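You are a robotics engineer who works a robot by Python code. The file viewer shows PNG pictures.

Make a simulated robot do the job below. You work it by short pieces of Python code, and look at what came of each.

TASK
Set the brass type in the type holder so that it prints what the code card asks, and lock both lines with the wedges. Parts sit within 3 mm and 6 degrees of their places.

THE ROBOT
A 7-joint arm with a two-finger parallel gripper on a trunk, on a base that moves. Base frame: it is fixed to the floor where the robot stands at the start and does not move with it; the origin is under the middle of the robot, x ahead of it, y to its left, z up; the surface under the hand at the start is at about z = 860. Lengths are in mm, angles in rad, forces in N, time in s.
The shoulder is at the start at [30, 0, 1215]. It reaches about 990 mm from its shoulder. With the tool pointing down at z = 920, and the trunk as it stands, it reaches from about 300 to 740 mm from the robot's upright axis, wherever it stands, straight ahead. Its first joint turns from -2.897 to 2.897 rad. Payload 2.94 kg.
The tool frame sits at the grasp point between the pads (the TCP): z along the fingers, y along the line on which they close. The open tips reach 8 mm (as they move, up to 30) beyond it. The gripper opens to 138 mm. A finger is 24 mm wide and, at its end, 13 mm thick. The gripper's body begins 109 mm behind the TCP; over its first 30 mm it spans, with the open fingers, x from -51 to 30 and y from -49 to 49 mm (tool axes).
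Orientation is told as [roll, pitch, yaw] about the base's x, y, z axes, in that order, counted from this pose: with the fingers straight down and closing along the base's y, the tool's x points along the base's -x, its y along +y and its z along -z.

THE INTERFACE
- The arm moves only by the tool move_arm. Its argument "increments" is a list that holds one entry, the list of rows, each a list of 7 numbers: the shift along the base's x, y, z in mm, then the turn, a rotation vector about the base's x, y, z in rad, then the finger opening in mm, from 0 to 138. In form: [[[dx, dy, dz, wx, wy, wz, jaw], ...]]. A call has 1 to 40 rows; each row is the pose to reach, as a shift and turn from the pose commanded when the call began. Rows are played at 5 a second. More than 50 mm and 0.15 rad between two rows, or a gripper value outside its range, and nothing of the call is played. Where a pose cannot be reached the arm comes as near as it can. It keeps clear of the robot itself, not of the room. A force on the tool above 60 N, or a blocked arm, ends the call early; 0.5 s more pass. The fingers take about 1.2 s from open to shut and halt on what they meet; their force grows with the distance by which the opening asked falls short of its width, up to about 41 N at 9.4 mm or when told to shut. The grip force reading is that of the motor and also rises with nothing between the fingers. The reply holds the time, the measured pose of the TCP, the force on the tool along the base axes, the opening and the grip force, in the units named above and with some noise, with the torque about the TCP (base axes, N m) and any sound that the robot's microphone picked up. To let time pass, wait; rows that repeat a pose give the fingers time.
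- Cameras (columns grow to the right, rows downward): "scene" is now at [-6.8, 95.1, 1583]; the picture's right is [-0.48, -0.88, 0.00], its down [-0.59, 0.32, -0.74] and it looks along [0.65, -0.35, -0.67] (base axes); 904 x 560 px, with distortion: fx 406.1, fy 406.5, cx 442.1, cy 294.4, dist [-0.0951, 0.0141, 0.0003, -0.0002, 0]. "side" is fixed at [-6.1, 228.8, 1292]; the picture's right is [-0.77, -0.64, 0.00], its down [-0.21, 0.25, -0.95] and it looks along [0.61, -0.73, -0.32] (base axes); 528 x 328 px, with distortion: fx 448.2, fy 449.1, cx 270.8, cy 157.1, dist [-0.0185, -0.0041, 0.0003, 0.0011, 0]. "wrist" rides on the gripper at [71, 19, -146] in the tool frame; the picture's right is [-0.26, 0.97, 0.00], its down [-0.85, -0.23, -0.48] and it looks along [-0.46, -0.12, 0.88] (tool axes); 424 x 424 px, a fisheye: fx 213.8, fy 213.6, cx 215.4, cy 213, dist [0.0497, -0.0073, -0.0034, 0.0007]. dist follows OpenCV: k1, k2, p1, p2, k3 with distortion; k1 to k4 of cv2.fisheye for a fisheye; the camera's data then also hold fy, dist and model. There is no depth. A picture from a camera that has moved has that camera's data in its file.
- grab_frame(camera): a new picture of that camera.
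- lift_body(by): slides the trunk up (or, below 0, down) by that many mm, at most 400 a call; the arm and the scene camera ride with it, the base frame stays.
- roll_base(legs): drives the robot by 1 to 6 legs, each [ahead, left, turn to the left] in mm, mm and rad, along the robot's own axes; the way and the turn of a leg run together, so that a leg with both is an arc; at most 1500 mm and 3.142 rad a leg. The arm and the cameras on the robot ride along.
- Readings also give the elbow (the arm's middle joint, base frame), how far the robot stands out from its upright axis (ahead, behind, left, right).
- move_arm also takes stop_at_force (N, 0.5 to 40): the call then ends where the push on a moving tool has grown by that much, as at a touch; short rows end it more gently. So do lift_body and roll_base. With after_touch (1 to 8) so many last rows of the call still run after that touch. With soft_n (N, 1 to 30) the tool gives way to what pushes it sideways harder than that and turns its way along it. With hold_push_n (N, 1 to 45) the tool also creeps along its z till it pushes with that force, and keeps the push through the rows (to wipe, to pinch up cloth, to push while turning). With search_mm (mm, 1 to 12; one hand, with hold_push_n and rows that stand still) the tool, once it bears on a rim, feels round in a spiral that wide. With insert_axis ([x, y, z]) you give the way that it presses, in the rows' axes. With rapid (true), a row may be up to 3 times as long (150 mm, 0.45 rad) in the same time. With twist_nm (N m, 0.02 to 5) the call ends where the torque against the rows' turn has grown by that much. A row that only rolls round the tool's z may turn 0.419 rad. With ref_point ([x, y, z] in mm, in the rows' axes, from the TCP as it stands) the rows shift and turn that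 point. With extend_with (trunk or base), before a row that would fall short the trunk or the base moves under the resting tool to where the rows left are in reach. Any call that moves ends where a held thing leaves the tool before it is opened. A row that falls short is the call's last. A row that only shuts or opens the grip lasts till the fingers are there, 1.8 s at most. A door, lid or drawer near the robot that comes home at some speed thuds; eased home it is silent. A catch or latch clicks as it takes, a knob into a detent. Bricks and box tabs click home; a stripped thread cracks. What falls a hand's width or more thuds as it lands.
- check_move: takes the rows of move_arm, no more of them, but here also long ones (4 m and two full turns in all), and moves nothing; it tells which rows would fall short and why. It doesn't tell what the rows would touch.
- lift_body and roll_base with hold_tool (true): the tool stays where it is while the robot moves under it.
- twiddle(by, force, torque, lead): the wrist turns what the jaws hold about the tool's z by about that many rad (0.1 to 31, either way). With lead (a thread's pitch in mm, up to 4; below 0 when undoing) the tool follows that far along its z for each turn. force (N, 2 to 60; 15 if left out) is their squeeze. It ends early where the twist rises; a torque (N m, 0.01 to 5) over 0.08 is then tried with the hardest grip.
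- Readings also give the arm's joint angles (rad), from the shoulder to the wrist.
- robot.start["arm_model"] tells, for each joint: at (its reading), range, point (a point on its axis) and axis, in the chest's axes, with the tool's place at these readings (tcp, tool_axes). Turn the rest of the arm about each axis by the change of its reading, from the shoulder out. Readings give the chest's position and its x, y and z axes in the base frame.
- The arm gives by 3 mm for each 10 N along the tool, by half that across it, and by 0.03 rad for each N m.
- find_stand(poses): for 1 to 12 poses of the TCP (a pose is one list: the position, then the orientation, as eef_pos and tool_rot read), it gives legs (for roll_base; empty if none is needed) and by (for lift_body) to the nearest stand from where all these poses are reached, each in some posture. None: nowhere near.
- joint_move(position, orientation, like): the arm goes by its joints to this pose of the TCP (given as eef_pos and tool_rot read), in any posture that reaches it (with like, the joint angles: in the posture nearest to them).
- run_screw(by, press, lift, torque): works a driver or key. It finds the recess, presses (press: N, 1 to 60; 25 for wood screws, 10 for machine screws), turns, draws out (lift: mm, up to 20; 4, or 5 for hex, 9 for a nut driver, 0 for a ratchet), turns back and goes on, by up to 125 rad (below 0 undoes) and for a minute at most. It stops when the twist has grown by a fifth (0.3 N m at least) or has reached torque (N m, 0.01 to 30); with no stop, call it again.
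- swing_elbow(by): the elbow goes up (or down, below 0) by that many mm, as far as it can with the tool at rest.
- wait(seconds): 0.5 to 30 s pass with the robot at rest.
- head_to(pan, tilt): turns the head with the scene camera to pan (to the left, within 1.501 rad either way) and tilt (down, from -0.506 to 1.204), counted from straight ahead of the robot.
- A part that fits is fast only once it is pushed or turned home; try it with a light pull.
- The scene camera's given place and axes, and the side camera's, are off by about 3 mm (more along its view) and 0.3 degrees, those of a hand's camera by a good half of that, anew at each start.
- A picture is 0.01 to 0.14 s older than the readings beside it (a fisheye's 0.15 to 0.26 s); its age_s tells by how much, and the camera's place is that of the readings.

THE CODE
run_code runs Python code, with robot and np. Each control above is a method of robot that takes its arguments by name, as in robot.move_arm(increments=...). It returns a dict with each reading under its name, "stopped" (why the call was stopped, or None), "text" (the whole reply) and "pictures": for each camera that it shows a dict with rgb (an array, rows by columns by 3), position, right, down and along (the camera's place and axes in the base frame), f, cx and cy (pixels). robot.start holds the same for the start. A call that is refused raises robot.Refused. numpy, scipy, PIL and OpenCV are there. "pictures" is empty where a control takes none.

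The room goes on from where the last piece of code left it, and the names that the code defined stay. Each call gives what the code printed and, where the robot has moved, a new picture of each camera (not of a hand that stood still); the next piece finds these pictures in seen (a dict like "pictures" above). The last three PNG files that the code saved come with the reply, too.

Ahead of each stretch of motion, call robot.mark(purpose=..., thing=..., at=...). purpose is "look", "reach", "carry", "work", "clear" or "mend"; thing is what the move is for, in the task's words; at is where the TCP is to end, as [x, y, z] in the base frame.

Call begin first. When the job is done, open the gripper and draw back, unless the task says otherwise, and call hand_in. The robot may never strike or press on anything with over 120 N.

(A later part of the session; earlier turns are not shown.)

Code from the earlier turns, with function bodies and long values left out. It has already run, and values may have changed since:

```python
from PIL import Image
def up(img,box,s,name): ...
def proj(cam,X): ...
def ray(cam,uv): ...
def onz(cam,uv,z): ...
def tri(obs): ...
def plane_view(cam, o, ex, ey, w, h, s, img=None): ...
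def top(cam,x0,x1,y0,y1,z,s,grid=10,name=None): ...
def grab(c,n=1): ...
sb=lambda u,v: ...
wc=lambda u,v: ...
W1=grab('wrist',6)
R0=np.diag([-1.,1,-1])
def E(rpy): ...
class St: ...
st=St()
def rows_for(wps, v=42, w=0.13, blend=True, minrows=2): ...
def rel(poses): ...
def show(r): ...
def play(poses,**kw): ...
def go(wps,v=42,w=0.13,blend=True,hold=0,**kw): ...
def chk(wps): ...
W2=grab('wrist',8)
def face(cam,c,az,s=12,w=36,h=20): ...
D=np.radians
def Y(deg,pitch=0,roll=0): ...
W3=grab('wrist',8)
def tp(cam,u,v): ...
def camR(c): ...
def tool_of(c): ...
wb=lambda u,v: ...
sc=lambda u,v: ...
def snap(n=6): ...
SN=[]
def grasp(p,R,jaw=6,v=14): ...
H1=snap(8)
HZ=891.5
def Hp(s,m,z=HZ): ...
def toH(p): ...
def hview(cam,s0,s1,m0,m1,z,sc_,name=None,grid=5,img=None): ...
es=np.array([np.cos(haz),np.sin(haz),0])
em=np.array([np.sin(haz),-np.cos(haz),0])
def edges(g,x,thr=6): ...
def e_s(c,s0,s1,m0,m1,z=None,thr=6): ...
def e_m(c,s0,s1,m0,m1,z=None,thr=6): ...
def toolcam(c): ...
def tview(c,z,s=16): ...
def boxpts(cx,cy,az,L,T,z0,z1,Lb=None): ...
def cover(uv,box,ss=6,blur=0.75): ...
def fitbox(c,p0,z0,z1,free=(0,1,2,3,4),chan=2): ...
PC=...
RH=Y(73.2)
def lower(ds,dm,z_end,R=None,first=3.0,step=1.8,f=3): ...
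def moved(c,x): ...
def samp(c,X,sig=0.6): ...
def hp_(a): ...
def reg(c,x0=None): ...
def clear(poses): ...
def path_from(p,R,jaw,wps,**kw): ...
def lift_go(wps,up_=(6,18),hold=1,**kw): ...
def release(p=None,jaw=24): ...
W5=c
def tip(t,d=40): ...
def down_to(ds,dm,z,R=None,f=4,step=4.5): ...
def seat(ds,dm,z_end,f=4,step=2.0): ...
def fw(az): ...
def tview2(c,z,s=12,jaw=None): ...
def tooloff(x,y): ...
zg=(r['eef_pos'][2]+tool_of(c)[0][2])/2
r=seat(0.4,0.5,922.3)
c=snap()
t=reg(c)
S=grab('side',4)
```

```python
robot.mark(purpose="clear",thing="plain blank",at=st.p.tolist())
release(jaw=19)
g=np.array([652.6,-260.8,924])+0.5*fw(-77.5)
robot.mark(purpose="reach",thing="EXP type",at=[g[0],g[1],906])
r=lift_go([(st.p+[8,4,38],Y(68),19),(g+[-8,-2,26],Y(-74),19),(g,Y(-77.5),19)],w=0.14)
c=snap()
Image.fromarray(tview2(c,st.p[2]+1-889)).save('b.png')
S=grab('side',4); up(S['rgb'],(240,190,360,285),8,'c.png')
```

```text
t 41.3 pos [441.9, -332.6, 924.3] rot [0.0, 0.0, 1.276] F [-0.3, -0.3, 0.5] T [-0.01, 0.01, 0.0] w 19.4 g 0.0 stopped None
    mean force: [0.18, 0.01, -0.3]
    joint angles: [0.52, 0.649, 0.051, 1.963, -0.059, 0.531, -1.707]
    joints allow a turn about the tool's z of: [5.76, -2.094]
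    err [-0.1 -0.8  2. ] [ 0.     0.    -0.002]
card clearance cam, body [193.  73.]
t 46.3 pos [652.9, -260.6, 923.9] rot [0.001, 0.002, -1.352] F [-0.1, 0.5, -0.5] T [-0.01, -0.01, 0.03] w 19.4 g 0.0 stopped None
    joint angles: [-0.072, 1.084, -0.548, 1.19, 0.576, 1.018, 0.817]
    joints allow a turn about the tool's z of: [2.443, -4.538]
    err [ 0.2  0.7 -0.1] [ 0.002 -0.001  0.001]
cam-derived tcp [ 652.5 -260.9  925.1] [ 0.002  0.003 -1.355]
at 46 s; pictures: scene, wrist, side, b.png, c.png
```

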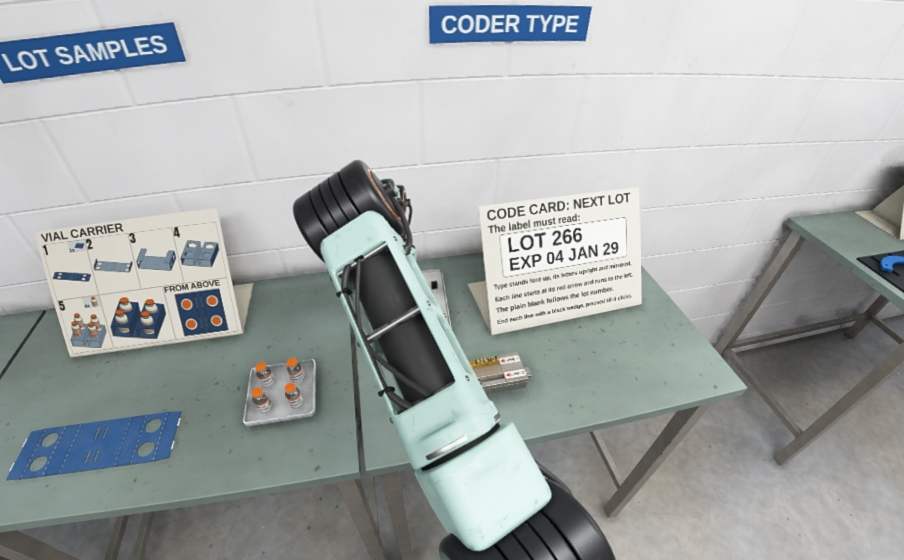

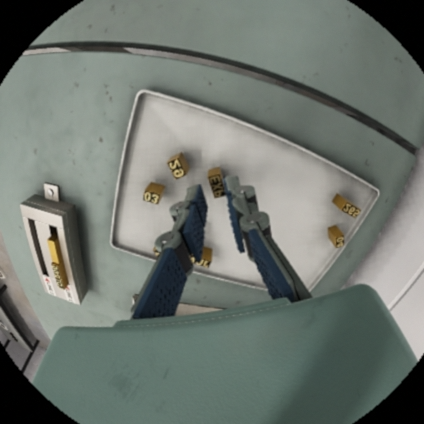

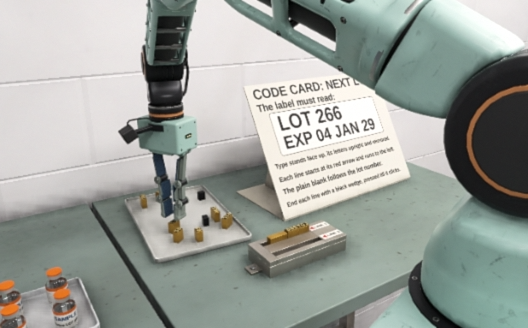

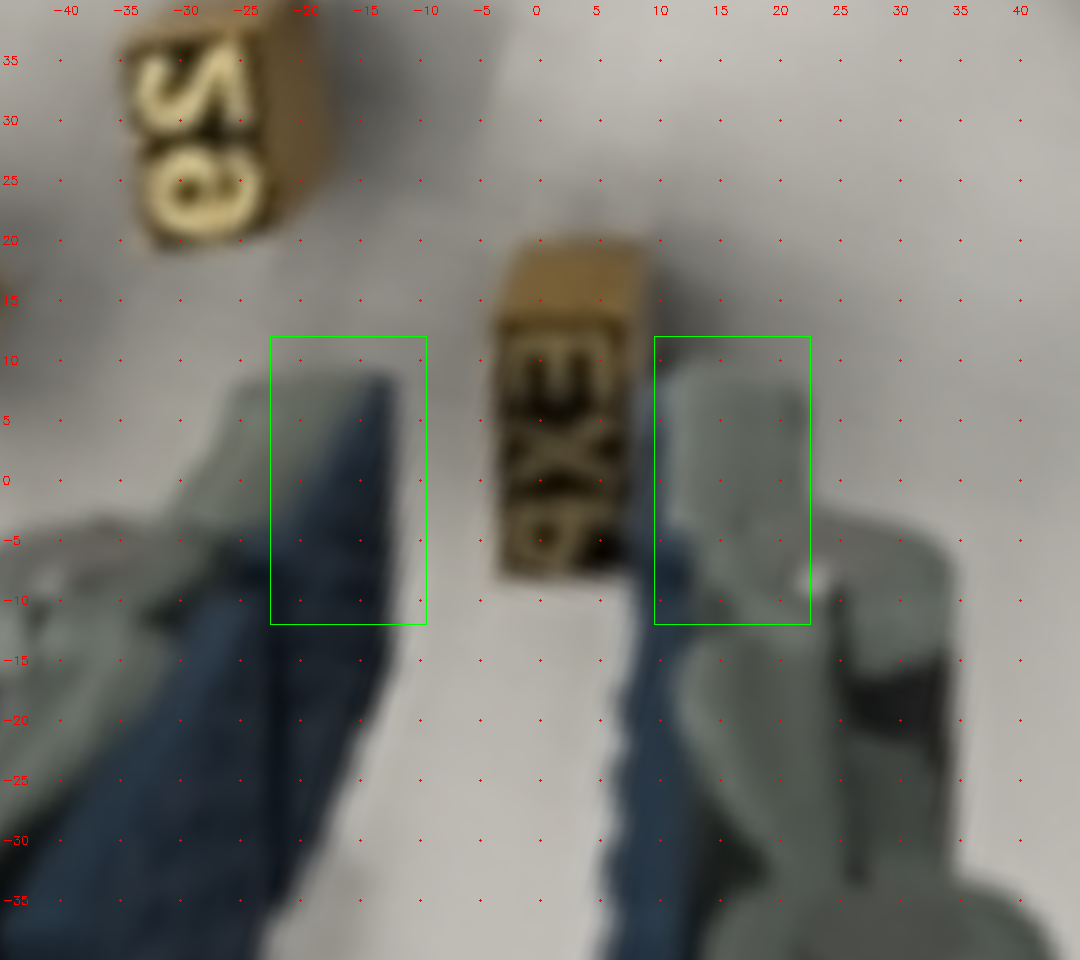

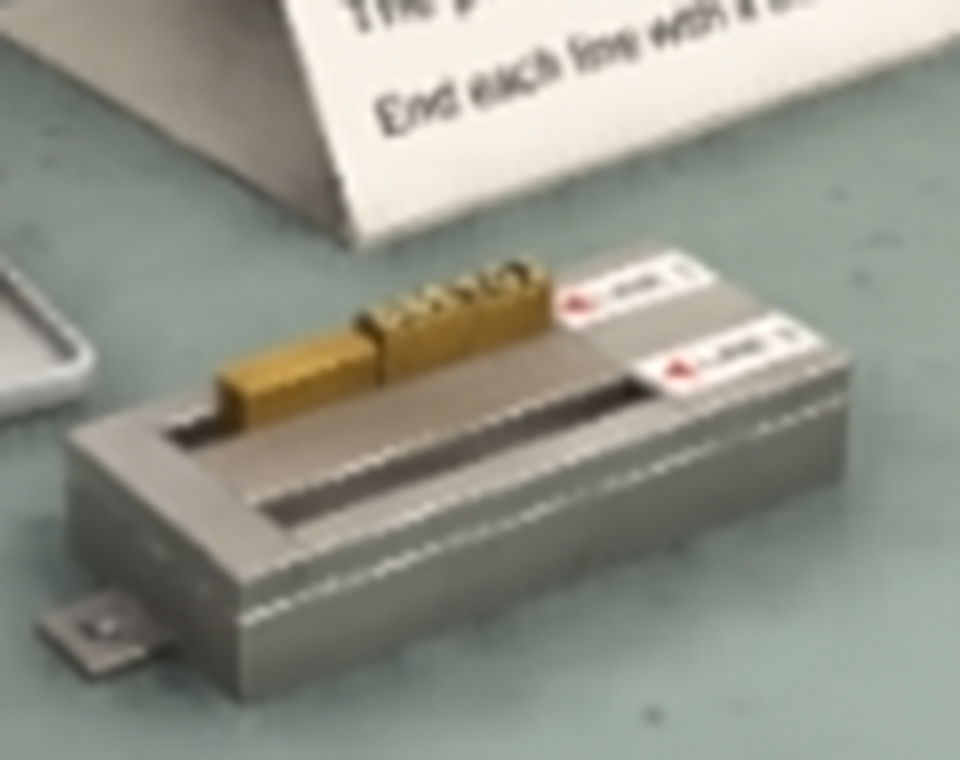

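```python
def grasp2(x,y,z,R=None,jaw=6):
    R=R or st.R; p=st.p+tooloff(x,y); z0=st.p[2]
    ps=[(np.r_[p[:2],zz],R,st.jaw) for zz in (z0-2.5,z0-0.5*(z0-z),z+2.5,z,z)]
    r=play(ps+[(ps[-1][0],R,jaw)]); c=snap(); st.zg=(r['eef_pos'][2]+tool_of(c)[0][2])/2; print('zg',st.zg)
    return r,c
M2=-38.4
r,c=grasp2(1.8,2.1,906)
assert 10.5<r['width']<13.5
robot.mark(purpose="carry",thing="EXP type",at=Hp(13,M2+1,924).tolist())
r=lift_go([(st.p+[-6,0,52],Y(-72),6),(Hp(15,M2+5,972),Y(71),6),(Hp(13.2,M2+1.4,950),RH,6),(Hp(13.2,M2+1.4,937.5),RH,6)],w=0.14)
c=snap(); t=reg(c)
hview(t,-20,125,-60,25,HZ,10,'a.png')
Image.fromarray(np.hstack([tview(c,st.zg-889),tview(c,st.zg-866.5),tview(c,tool_of(t)[0][2]-HZ)])).save('b.png')
```

```text
t 48.8 pos [654.9, -259.5, 907.0] rot [0.002, 0.002, -1.35] F [-0.6, -0.3, -0.1] T [0.0, 0.01, 0.01] w 11.8 g 18.6 stopped None
    mean force: [-0.01, 0.07, 0.01]
    joint angles: [-0.066, 1.115, -0.536, 1.18, 0.583, 0.993, 0.815]
    joints allow a turn about the tool's z of: [2.443, -4.538]
    err [ 0.5 -0.4  1. ] [ 0.002 -0.002  0.003]
cam-derived tcp [ 655.  -259.5  907.4] [ 0.002  0.003 -1.354]
zg 907.1835855132367
card clearance cam, body [231.  82.]
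t 54.0 pos [390.4, -372.0, 938.6] rot [0.001, -0.002, 1.278] F [0.4, -0.1, -0.9] T [-0.02, 0.05, 0.01] w 11.8 g 23.8 stopped None
    joint angles: [0.644, 0.576, 0.031, 2.047, -0.033, 0.522, -1.866]
    joints allow a turn about the tool's z of: [5.934, -2.094]
    err [-0.1 -0.7  1.1] [0.002 0.    0.   ]
cam-derived tcp [ 390.7 -371.4  938. ] [ 0.002 -0.001  1.273]
reg [-0.73 -0.94  4.93 -0.06] rms 0.032 TCP in holder [ 12.5  -37.73 942.89] at 40: [ 12.54 -37.79 902.9 ] yaw 72.92
at 54 s; pictures: scene, wrist, side, a.png, b.png
```

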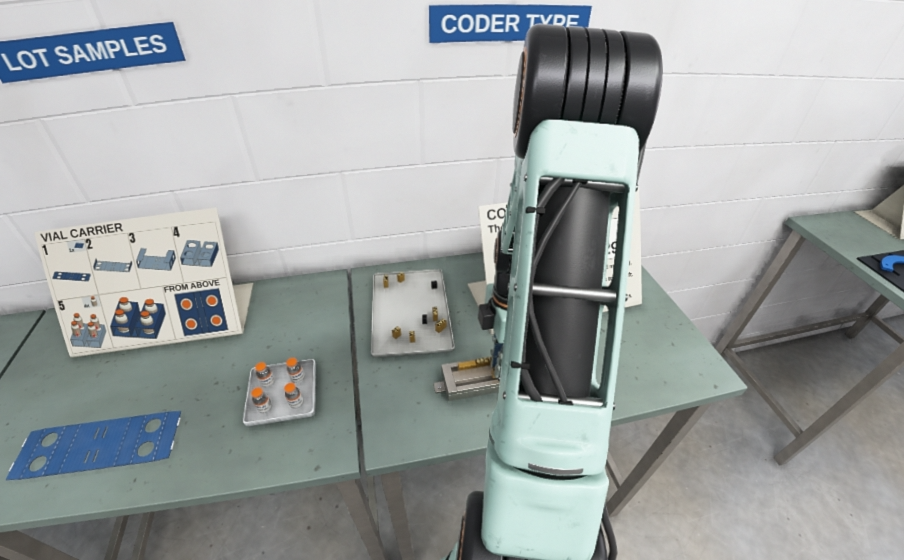

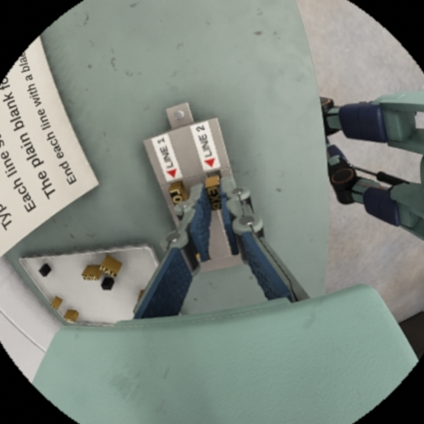

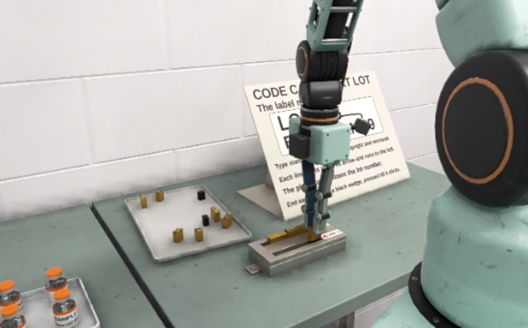

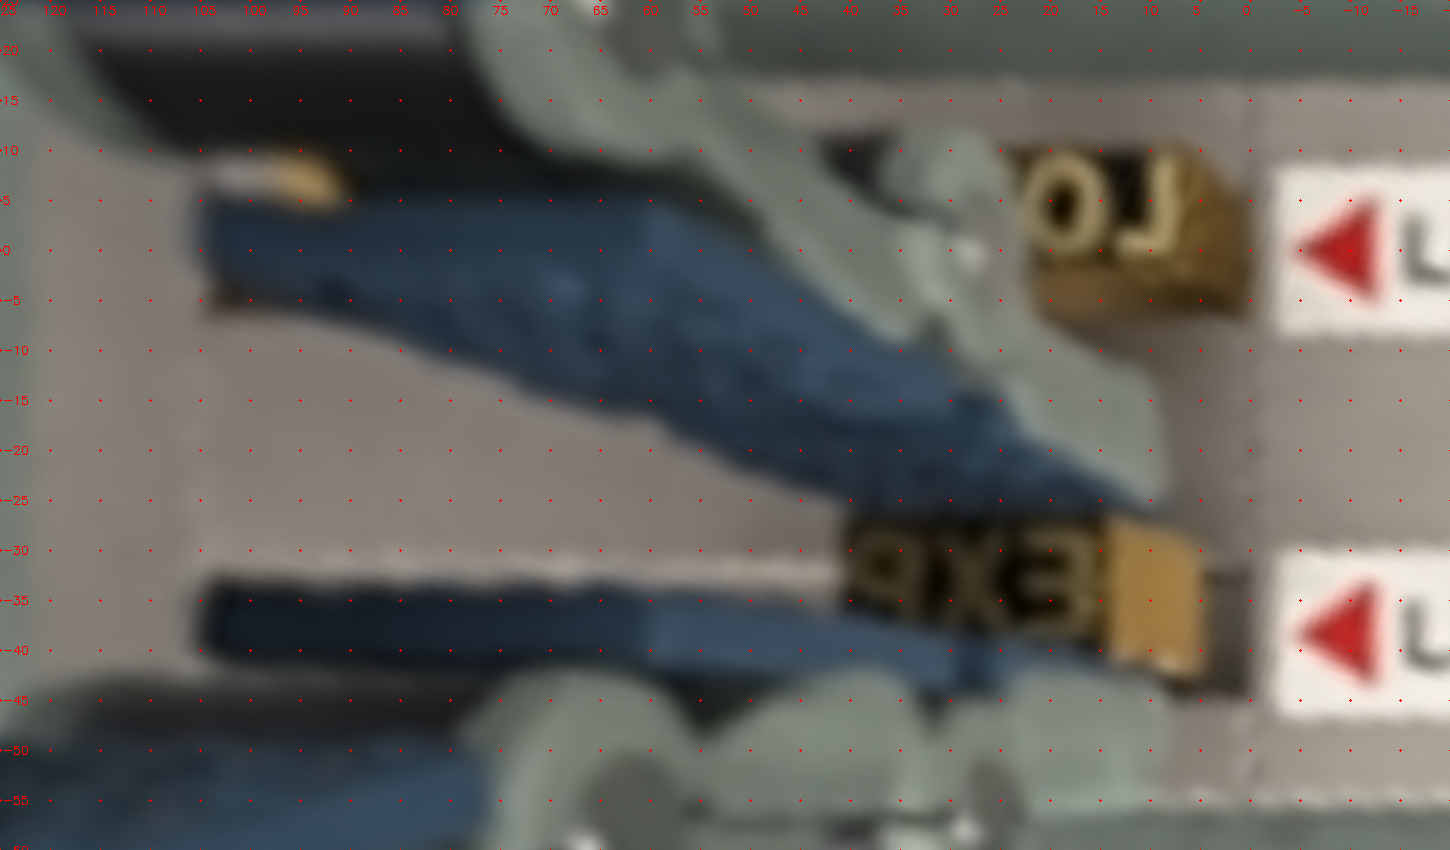

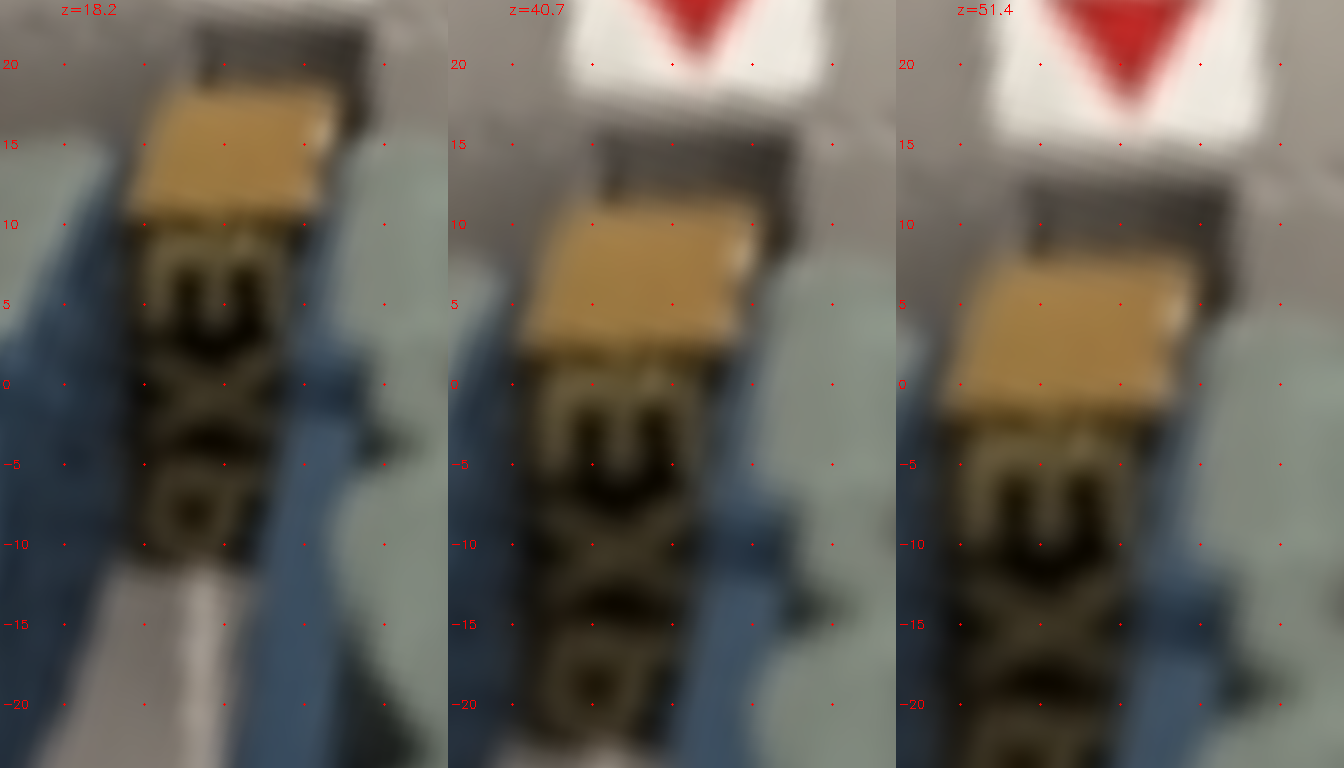

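```python
c=snap(); t=reg(c); q=tip(t); print(c['age_s'])
r=seat(np.clip(12.3-q[0],-1,1),np.clip(M2+0.1-q[1],-1,1),923.0)
c=snap(); t=reg(c)
hview(t,-20,125,-60,25,907,10,'a.png')
S=grab('side',4); up(S['rgb'],(240,190,360,285),8,'c.png')
up(c['rgb'],(290,40,424,280),6,'b.png')
```

```text
cam-derived tcp [ 390.7 -371.4  938. ] [ 0.002 -0.001  1.273]
reg [-0.73 -0.94  4.94 -0.07] rms 0.032 TCP in holder [ 12.49 -37.73 942.9 ] at 40: [ 12.54 -37.79 902.9 ] yaw 72.92
0.18
t 55.7 pos [390.0, -372.3, 932.4] rot [0.001, -0.001, 1.277] F [-0.7, 0.1, -2.0] T [0.01, 0.02, 0.0] w 11.8 g 24.1 stopped stopped in row 6: the force on the tool changed by as much as was asked; the commanded pose now lies on the row's line, as far along as the tool got
    joint angles: [0.644, 0.586, 0.031, 2.051, -0.033, 0.508, -1.862]
    joints allow a turn about the tool's z of: [5.934, -2.094]
    stopped in row 6: the force on the tool changed by as much as was asked; the commanded pose now lies on the row's line, as far along as the tool got
cam-derived tcp [ 389.9 -371.1  931.9] [ 0.001 -0.001  1.272]
reg [-0.18 -1.46  0.94 -0.1 ] rms 0.032 TCP in holder [ 13.02 -39.1  932.8 ] at 40: [ 13.06 -39.14 892.8 ] yaw 72.82
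at 56 s; pictures: scene, wrist, side, a.png, c.png, b.png
```

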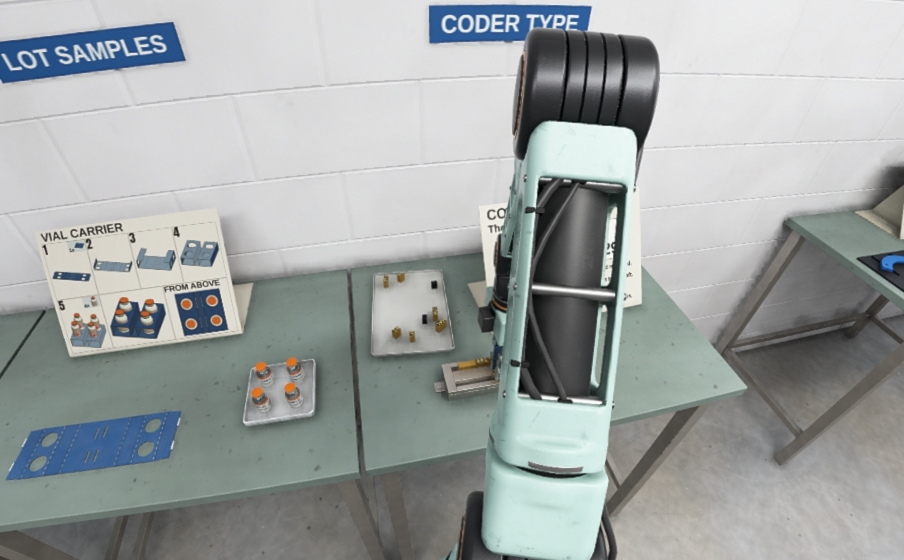

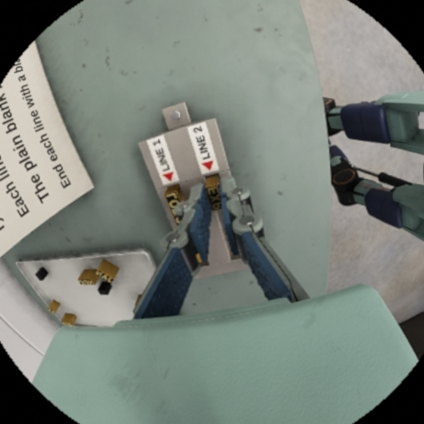

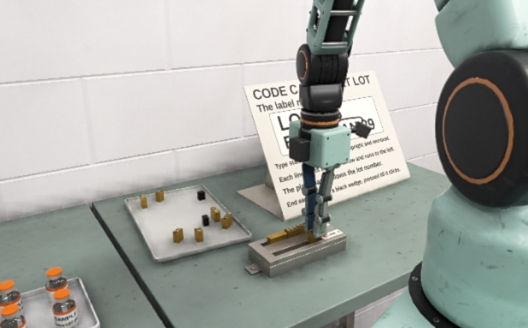

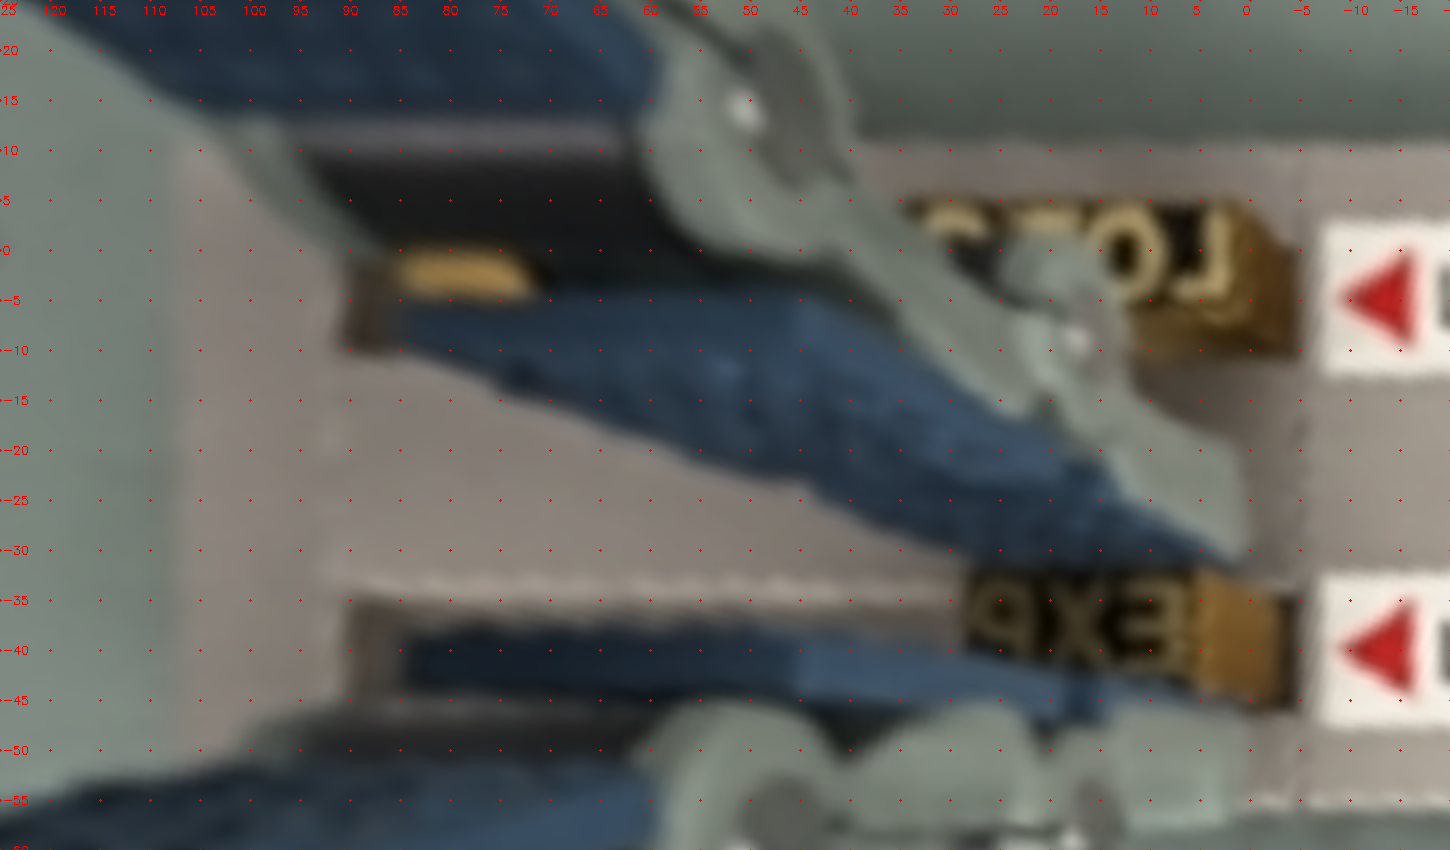

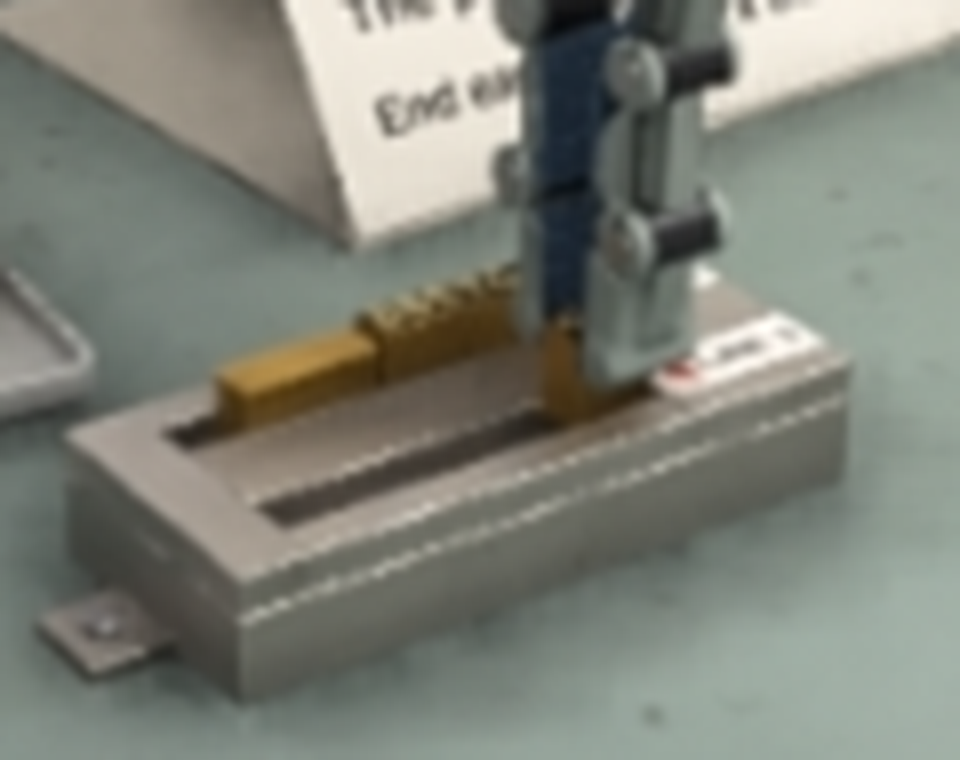

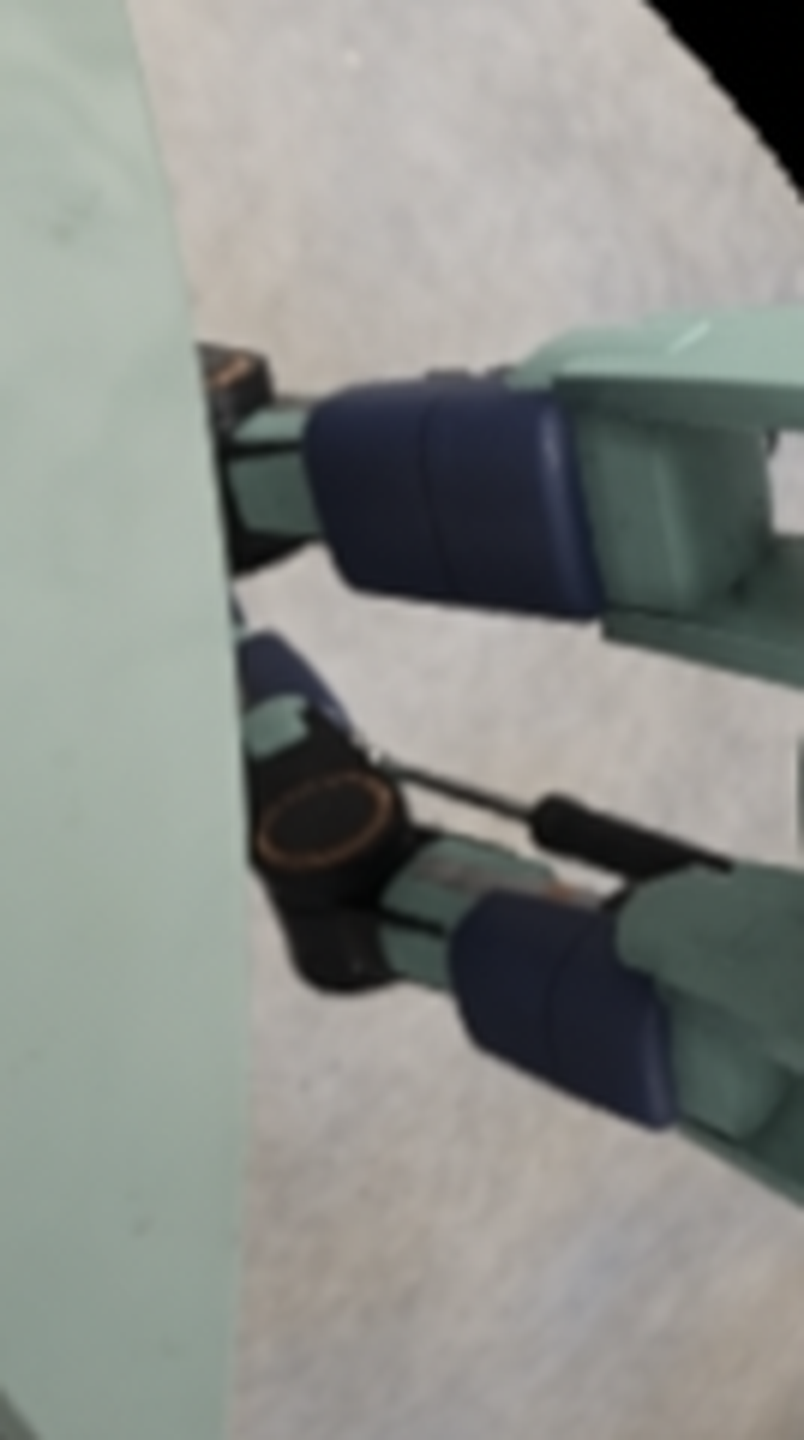

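```python
robot.mark(purpose="mend",thing="EXP type",at=Hp(12.5,M2+1,925).tolist())
p=st.p+1.0*em-0.4*es
ps=[(np.r_[p[:2],z],RH,6) for z in (933.2,932,930,928,926,924,923)]
r=play(ps,stop_at_force=4)
if r['stopped']: st.p=np.r_[p[:2],r['eef_pos'][2]]
c=snap(); t=reg(c)
hview(t,-20,125,-60,25,907,10,'a.png')
S=grab('side',4); up(S['rgb'],(240,190,360,285),8,'c.png')
```

```text
t 57.8 pos [388.9, -372.2, 924.8] rot [0.005, 0.0, 1.276] F [-2.1, 1.9, 1.3] T [0.05, 0.14, 0.02] w 11.8 g 23.1 stopped stopped in row 7: the force on the tool changed by as much as was asked; the commanded pose now lies on the row's line, as far along as the tool got
    joint angles: [0.642, 0.609, 0.03, 2.042, -0.037, 0.496, -1.861]
    joints allow a turn about the tool's z of: [5.934, -2.094]
    stopped in row 7: the force on the tool changed by as much as was asked; the commanded pose now lies on the row's line, as far along as the tool got
cam-derived tcp [ 389.7 -371.8  923.8] [ 0.006 -0.001  1.274]
reg [-0.49 -1.15  0.82 -0.29] rms 0.032 TCP in holder [ 12.07 -38.81 924.66] at 40: [ 12.09 -39.03 884.66] yaw 72.84
at 58 s; pictures: scene, wrist, side, a.png, c.png
```

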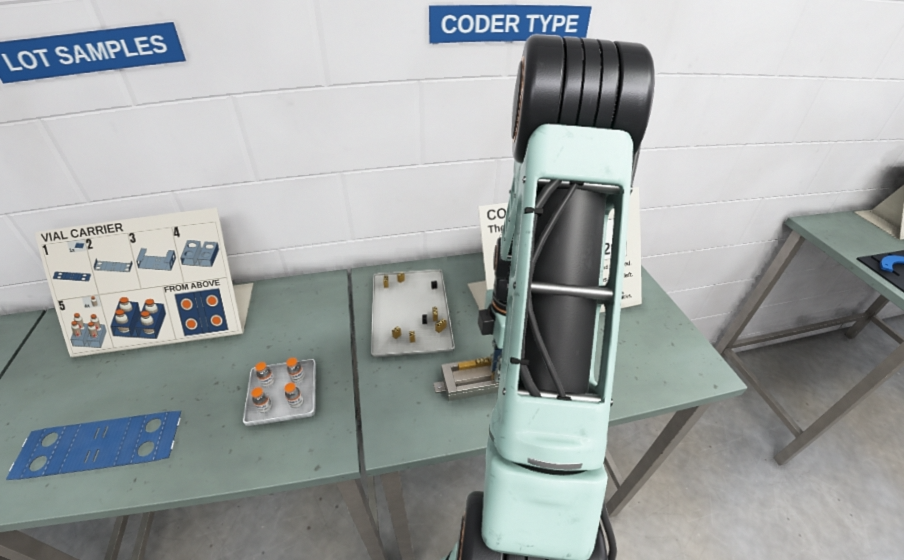

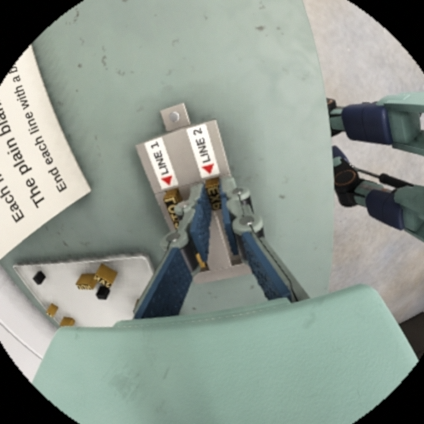

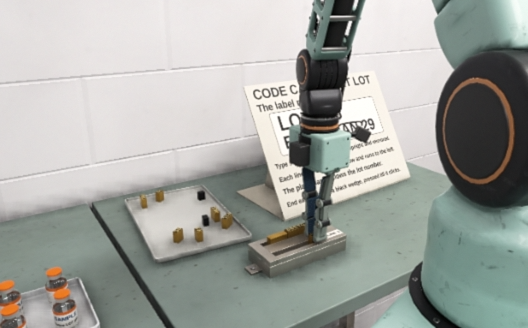

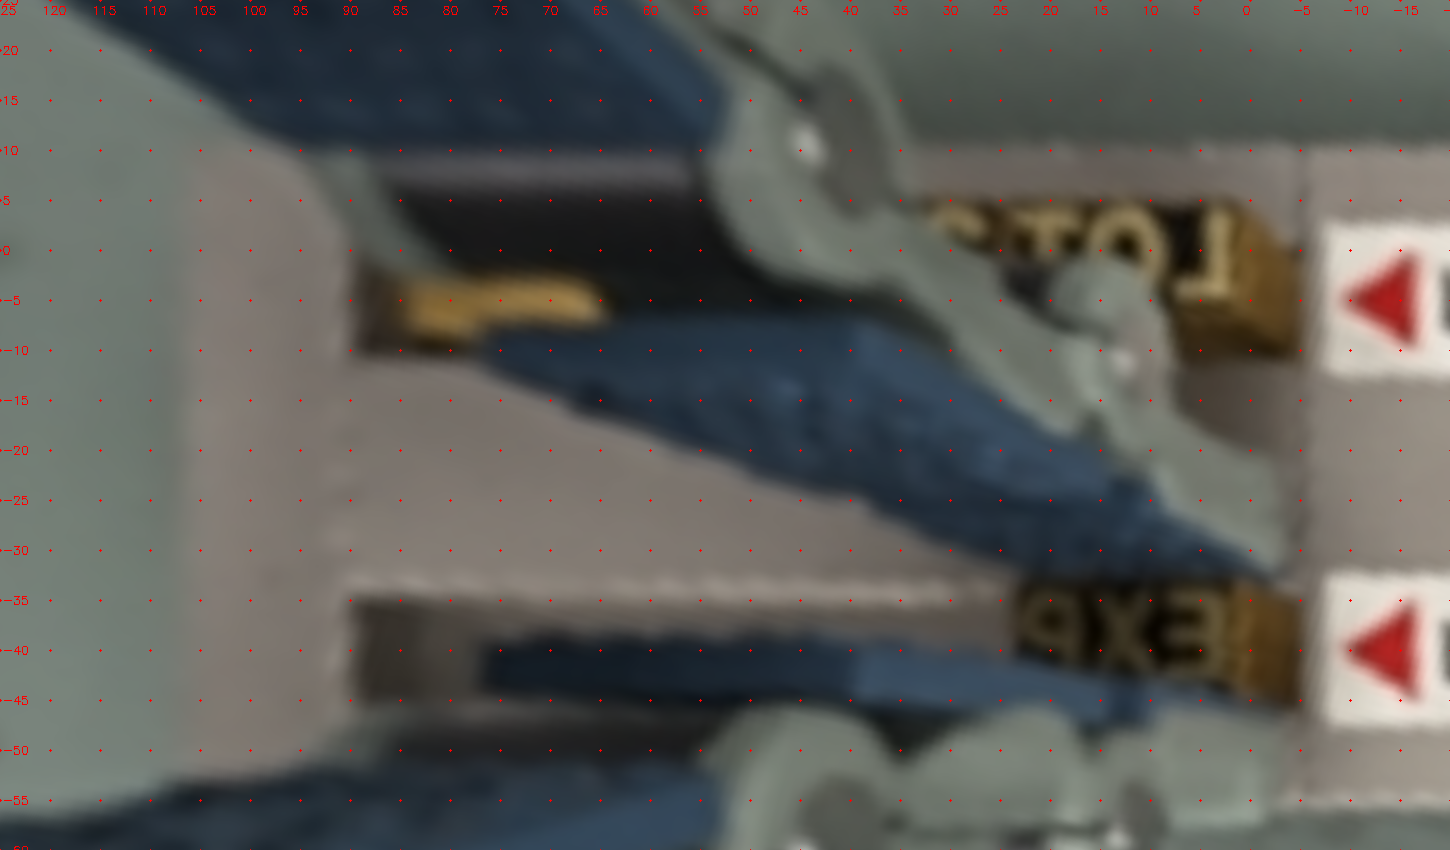

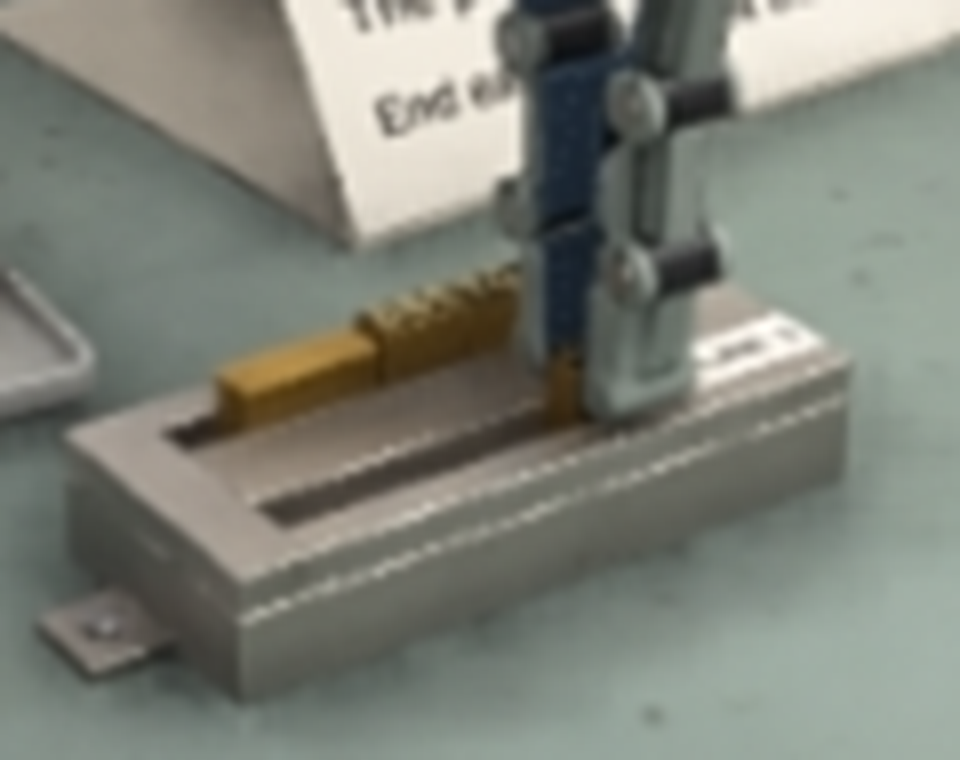

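```python
B=np.array([797,-333,907.]); base=np.array([11.8,-124.1,907]); u=(B-base)/np.linalg.norm(B-base)
def chk1(p,R): return robot.check_move(increments=[rel([(st.p+[0,0,50],st.R,19),(np.array([600,-280,970.]),Y(0),19),(np.array(p,float),R,19)])])['text']
for d in (730,740,750,812): print(d,chk1(base+u*d,Y(-72)))
for pit in (-20,-30): print(pit,chk1(B-fw(-72)*20*np.sin(D(-pit)),Y(-72,pit)))
# knees / thighs
print('knee hub L',tri([(c,(290+325/6,40+820/6)),(W1,(244,27))]))
for uv in [(423,100),(423,150),(423,200),(423,240),(322,97),(331,180)]: print(uv,onz(c,uv,860).round(),(onz(c,uv,860)@em).round())
up(W1['rgb'],(140,0,320,90),7,'a.png')
C=grab('scene',1); up(C['rgb'],(300,380,800,560),3,'b.png')
print(st.r['stands out'],st.r['chest position'],st.r['trunk travel left (down, up)'])
```

```text
730 every row is in reach
740 every row is in reach
750 would fall short: row 3 (row 3: the arm is stretched; short by 8.0 mm and 0.07 rad; no clear posture reaches the last pose from here; it does with the base 100.0 mm ahead and 0.0 to the left; it does with the tool turned by [-0.122, -0.227, 0.0] rad about the base axes; with extend_with the robot looks for a place from which the rows are in reach)
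812 would fall short: row 3 (row 3: the arm is stretched; short by 72.0 mm and 0.419 rad; no clear posture reaches the last pose from here; it does with the base 200.0 mm ahead and 0.0 to the left; it does with the tool turned by [-0.244, -0.471, 0.0] rad about the base axes; with extend_with the robot looks for a place from which the rows are in reach)
-20 would fall short: row 3 (row 3: the arm is stretched; short by 20.0 mm and 0.122 rad; no clear posture reaches the last pose from here; it does with the base 100.0 mm ahead and 0.0 to the left; it does with the tool turned by [0.157, -0.471, 0.175] rad about the base axes; with extend_with the robot looks for a place from which the rows are in reach)
-30 every row is in reach
knee hub L (array([106.61806866, -74.08166439, 509.85354111]), [array([ 0.6, -0.4]), array([0.3, 0.6])])
(423, 100) [ 108. -336.  860.] 200.0
(423, 150) [ 126. -271.  860.] 199.0
(423, 200) [ 133. -190.  860.] 183.0
(423, 240) [130. -97. 860.] 152.0
(322, 97) [ 252. -392.  860.] 355.0
(331, 180) [ 278. -304.  860.] 354.0
[433.0, 283.0, 283.0, 336.0] [11.4, -123.3, 1213.6] [-434.0, 20.0]
at 58 s; pictures: scene, wrist, side, a.png, b.png
```

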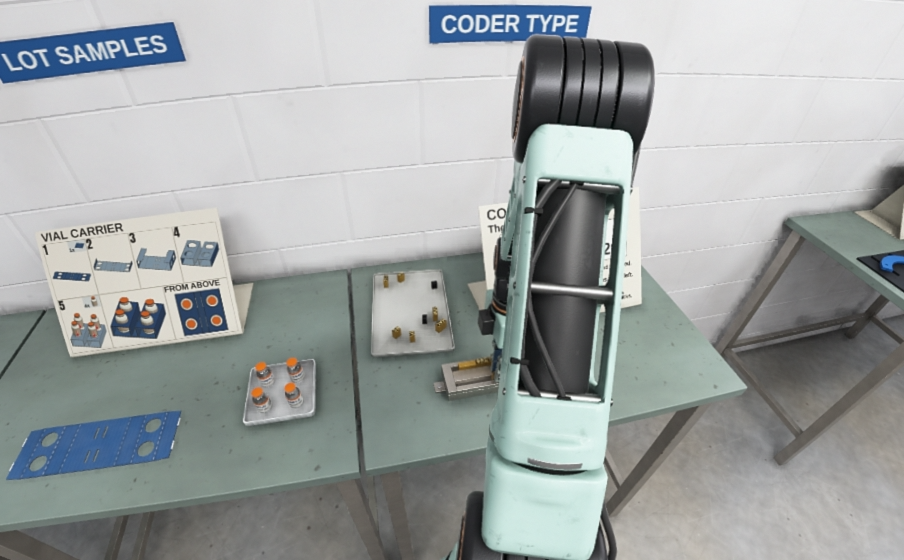

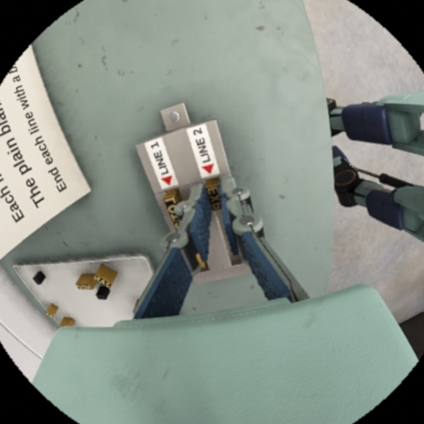

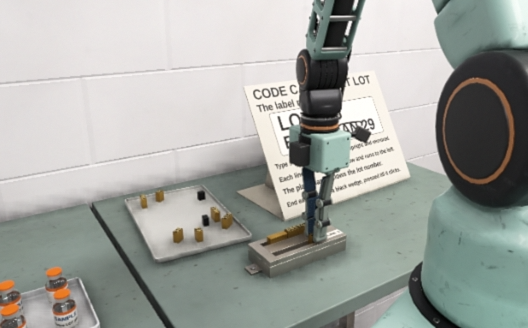

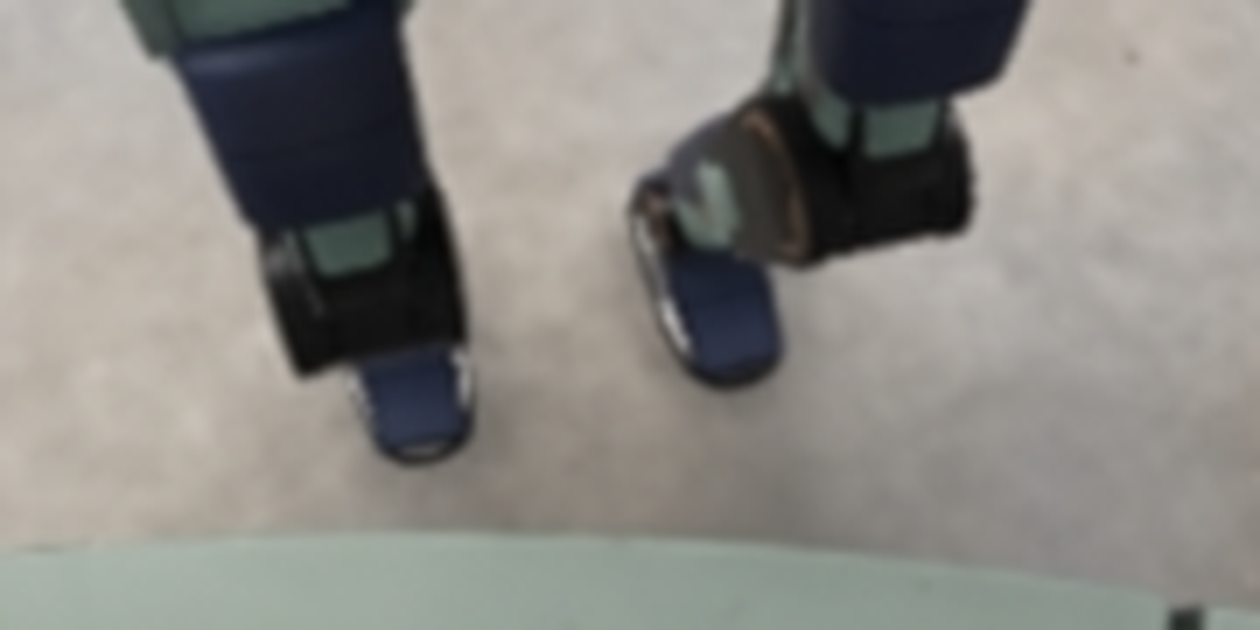

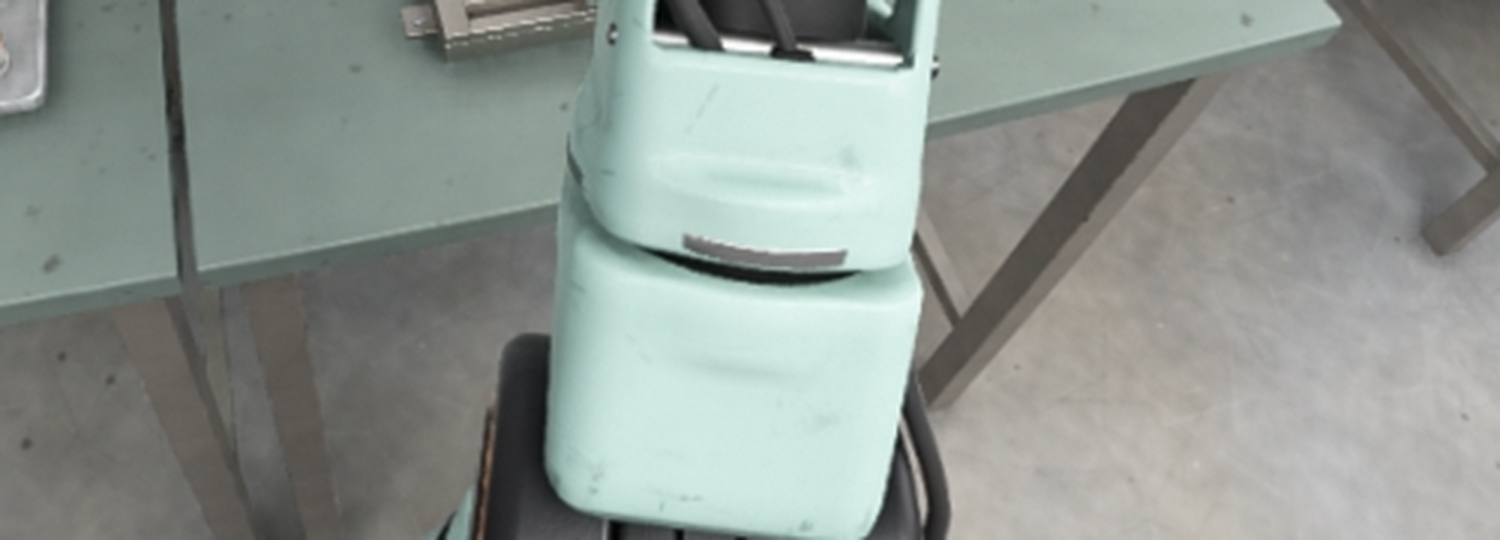

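```python
for cc in (W5,):
    q,e=fitbox(cc,(797,-333,-72,17.3,11.3),866.5,889); print(q.round(1),e)
robot.mark(purpose="clear",thing="EXP type",at=st.p.tolist())
release(jaw=21)
az=-72.; R4=Y(az,-25); Z4=(R4.as_matrix()@R0)[:,2]
g4=np.array([797.5,-332.5,909])-2.85*fw(az); step=np.array([15.3,-4.6,0])
hov=g4+[0,0,21]
robot.mark(purpose="reach",thing="04 type",at=g4.tolist())
wps=[(st.p+[8,4,40],Y(68),21),(hov-step+[-10,3,28],Y(-68,-24),21),(hov-step-[4,-1,0],R4,21)]
print(robot.check_move(increments=[rel(rows_for(wps,w=0.14))])['text'])
wps=[(st.p+[8,4,40],Y(68),21),(g4-step-50*Z4-[6,-2,0],R4,21)]
print(robot.check_move(increments=[rel(rows_for(wps,w=0.14)+[(hov-step,R4,21),(g4-step,R4,21),(g4-step+5*u,R4,21),(g4-step+10*u,R4,21)])])['text'])
```

```text
[ 796.7 -332.8  -69.2   16.6   12. ] 10.019842608278797
t 58.5 pos [390.1, -371.5, 924.6] rot [0.005, 0.0, 1.276] F [-0.5, 0.0, 0.0] T [0.02, 0.01, -0.02] w 21.5 g 0.1 stopped None
    mean force: [-1.24, 0.51, 0.46]
    joint angles: [0.642, 0.611, 0.03, 2.04, -0.037, 0.497, -1.861]
    joints allow a turn about the tool's z of: [5.934, -2.094]
    err [-0.7  0.6 -0.2] [ 0.001  0.005 -0.002]
every row is in reach
would fall short: row 24, 25 (row 24: the arm is stretched; short by 4.0 mm and 0.0 rad; no clear posture reaches the last pose from here; it does with the base 100.0 mm ahead and 0.0 to the left; it does with the tool turned by [0.07, -0.227, 0.105] rad about the base axes; with extend_with the robot looks for a place from which the rows are in reach)
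at 58 s; pictures: scene, wrist, side
```

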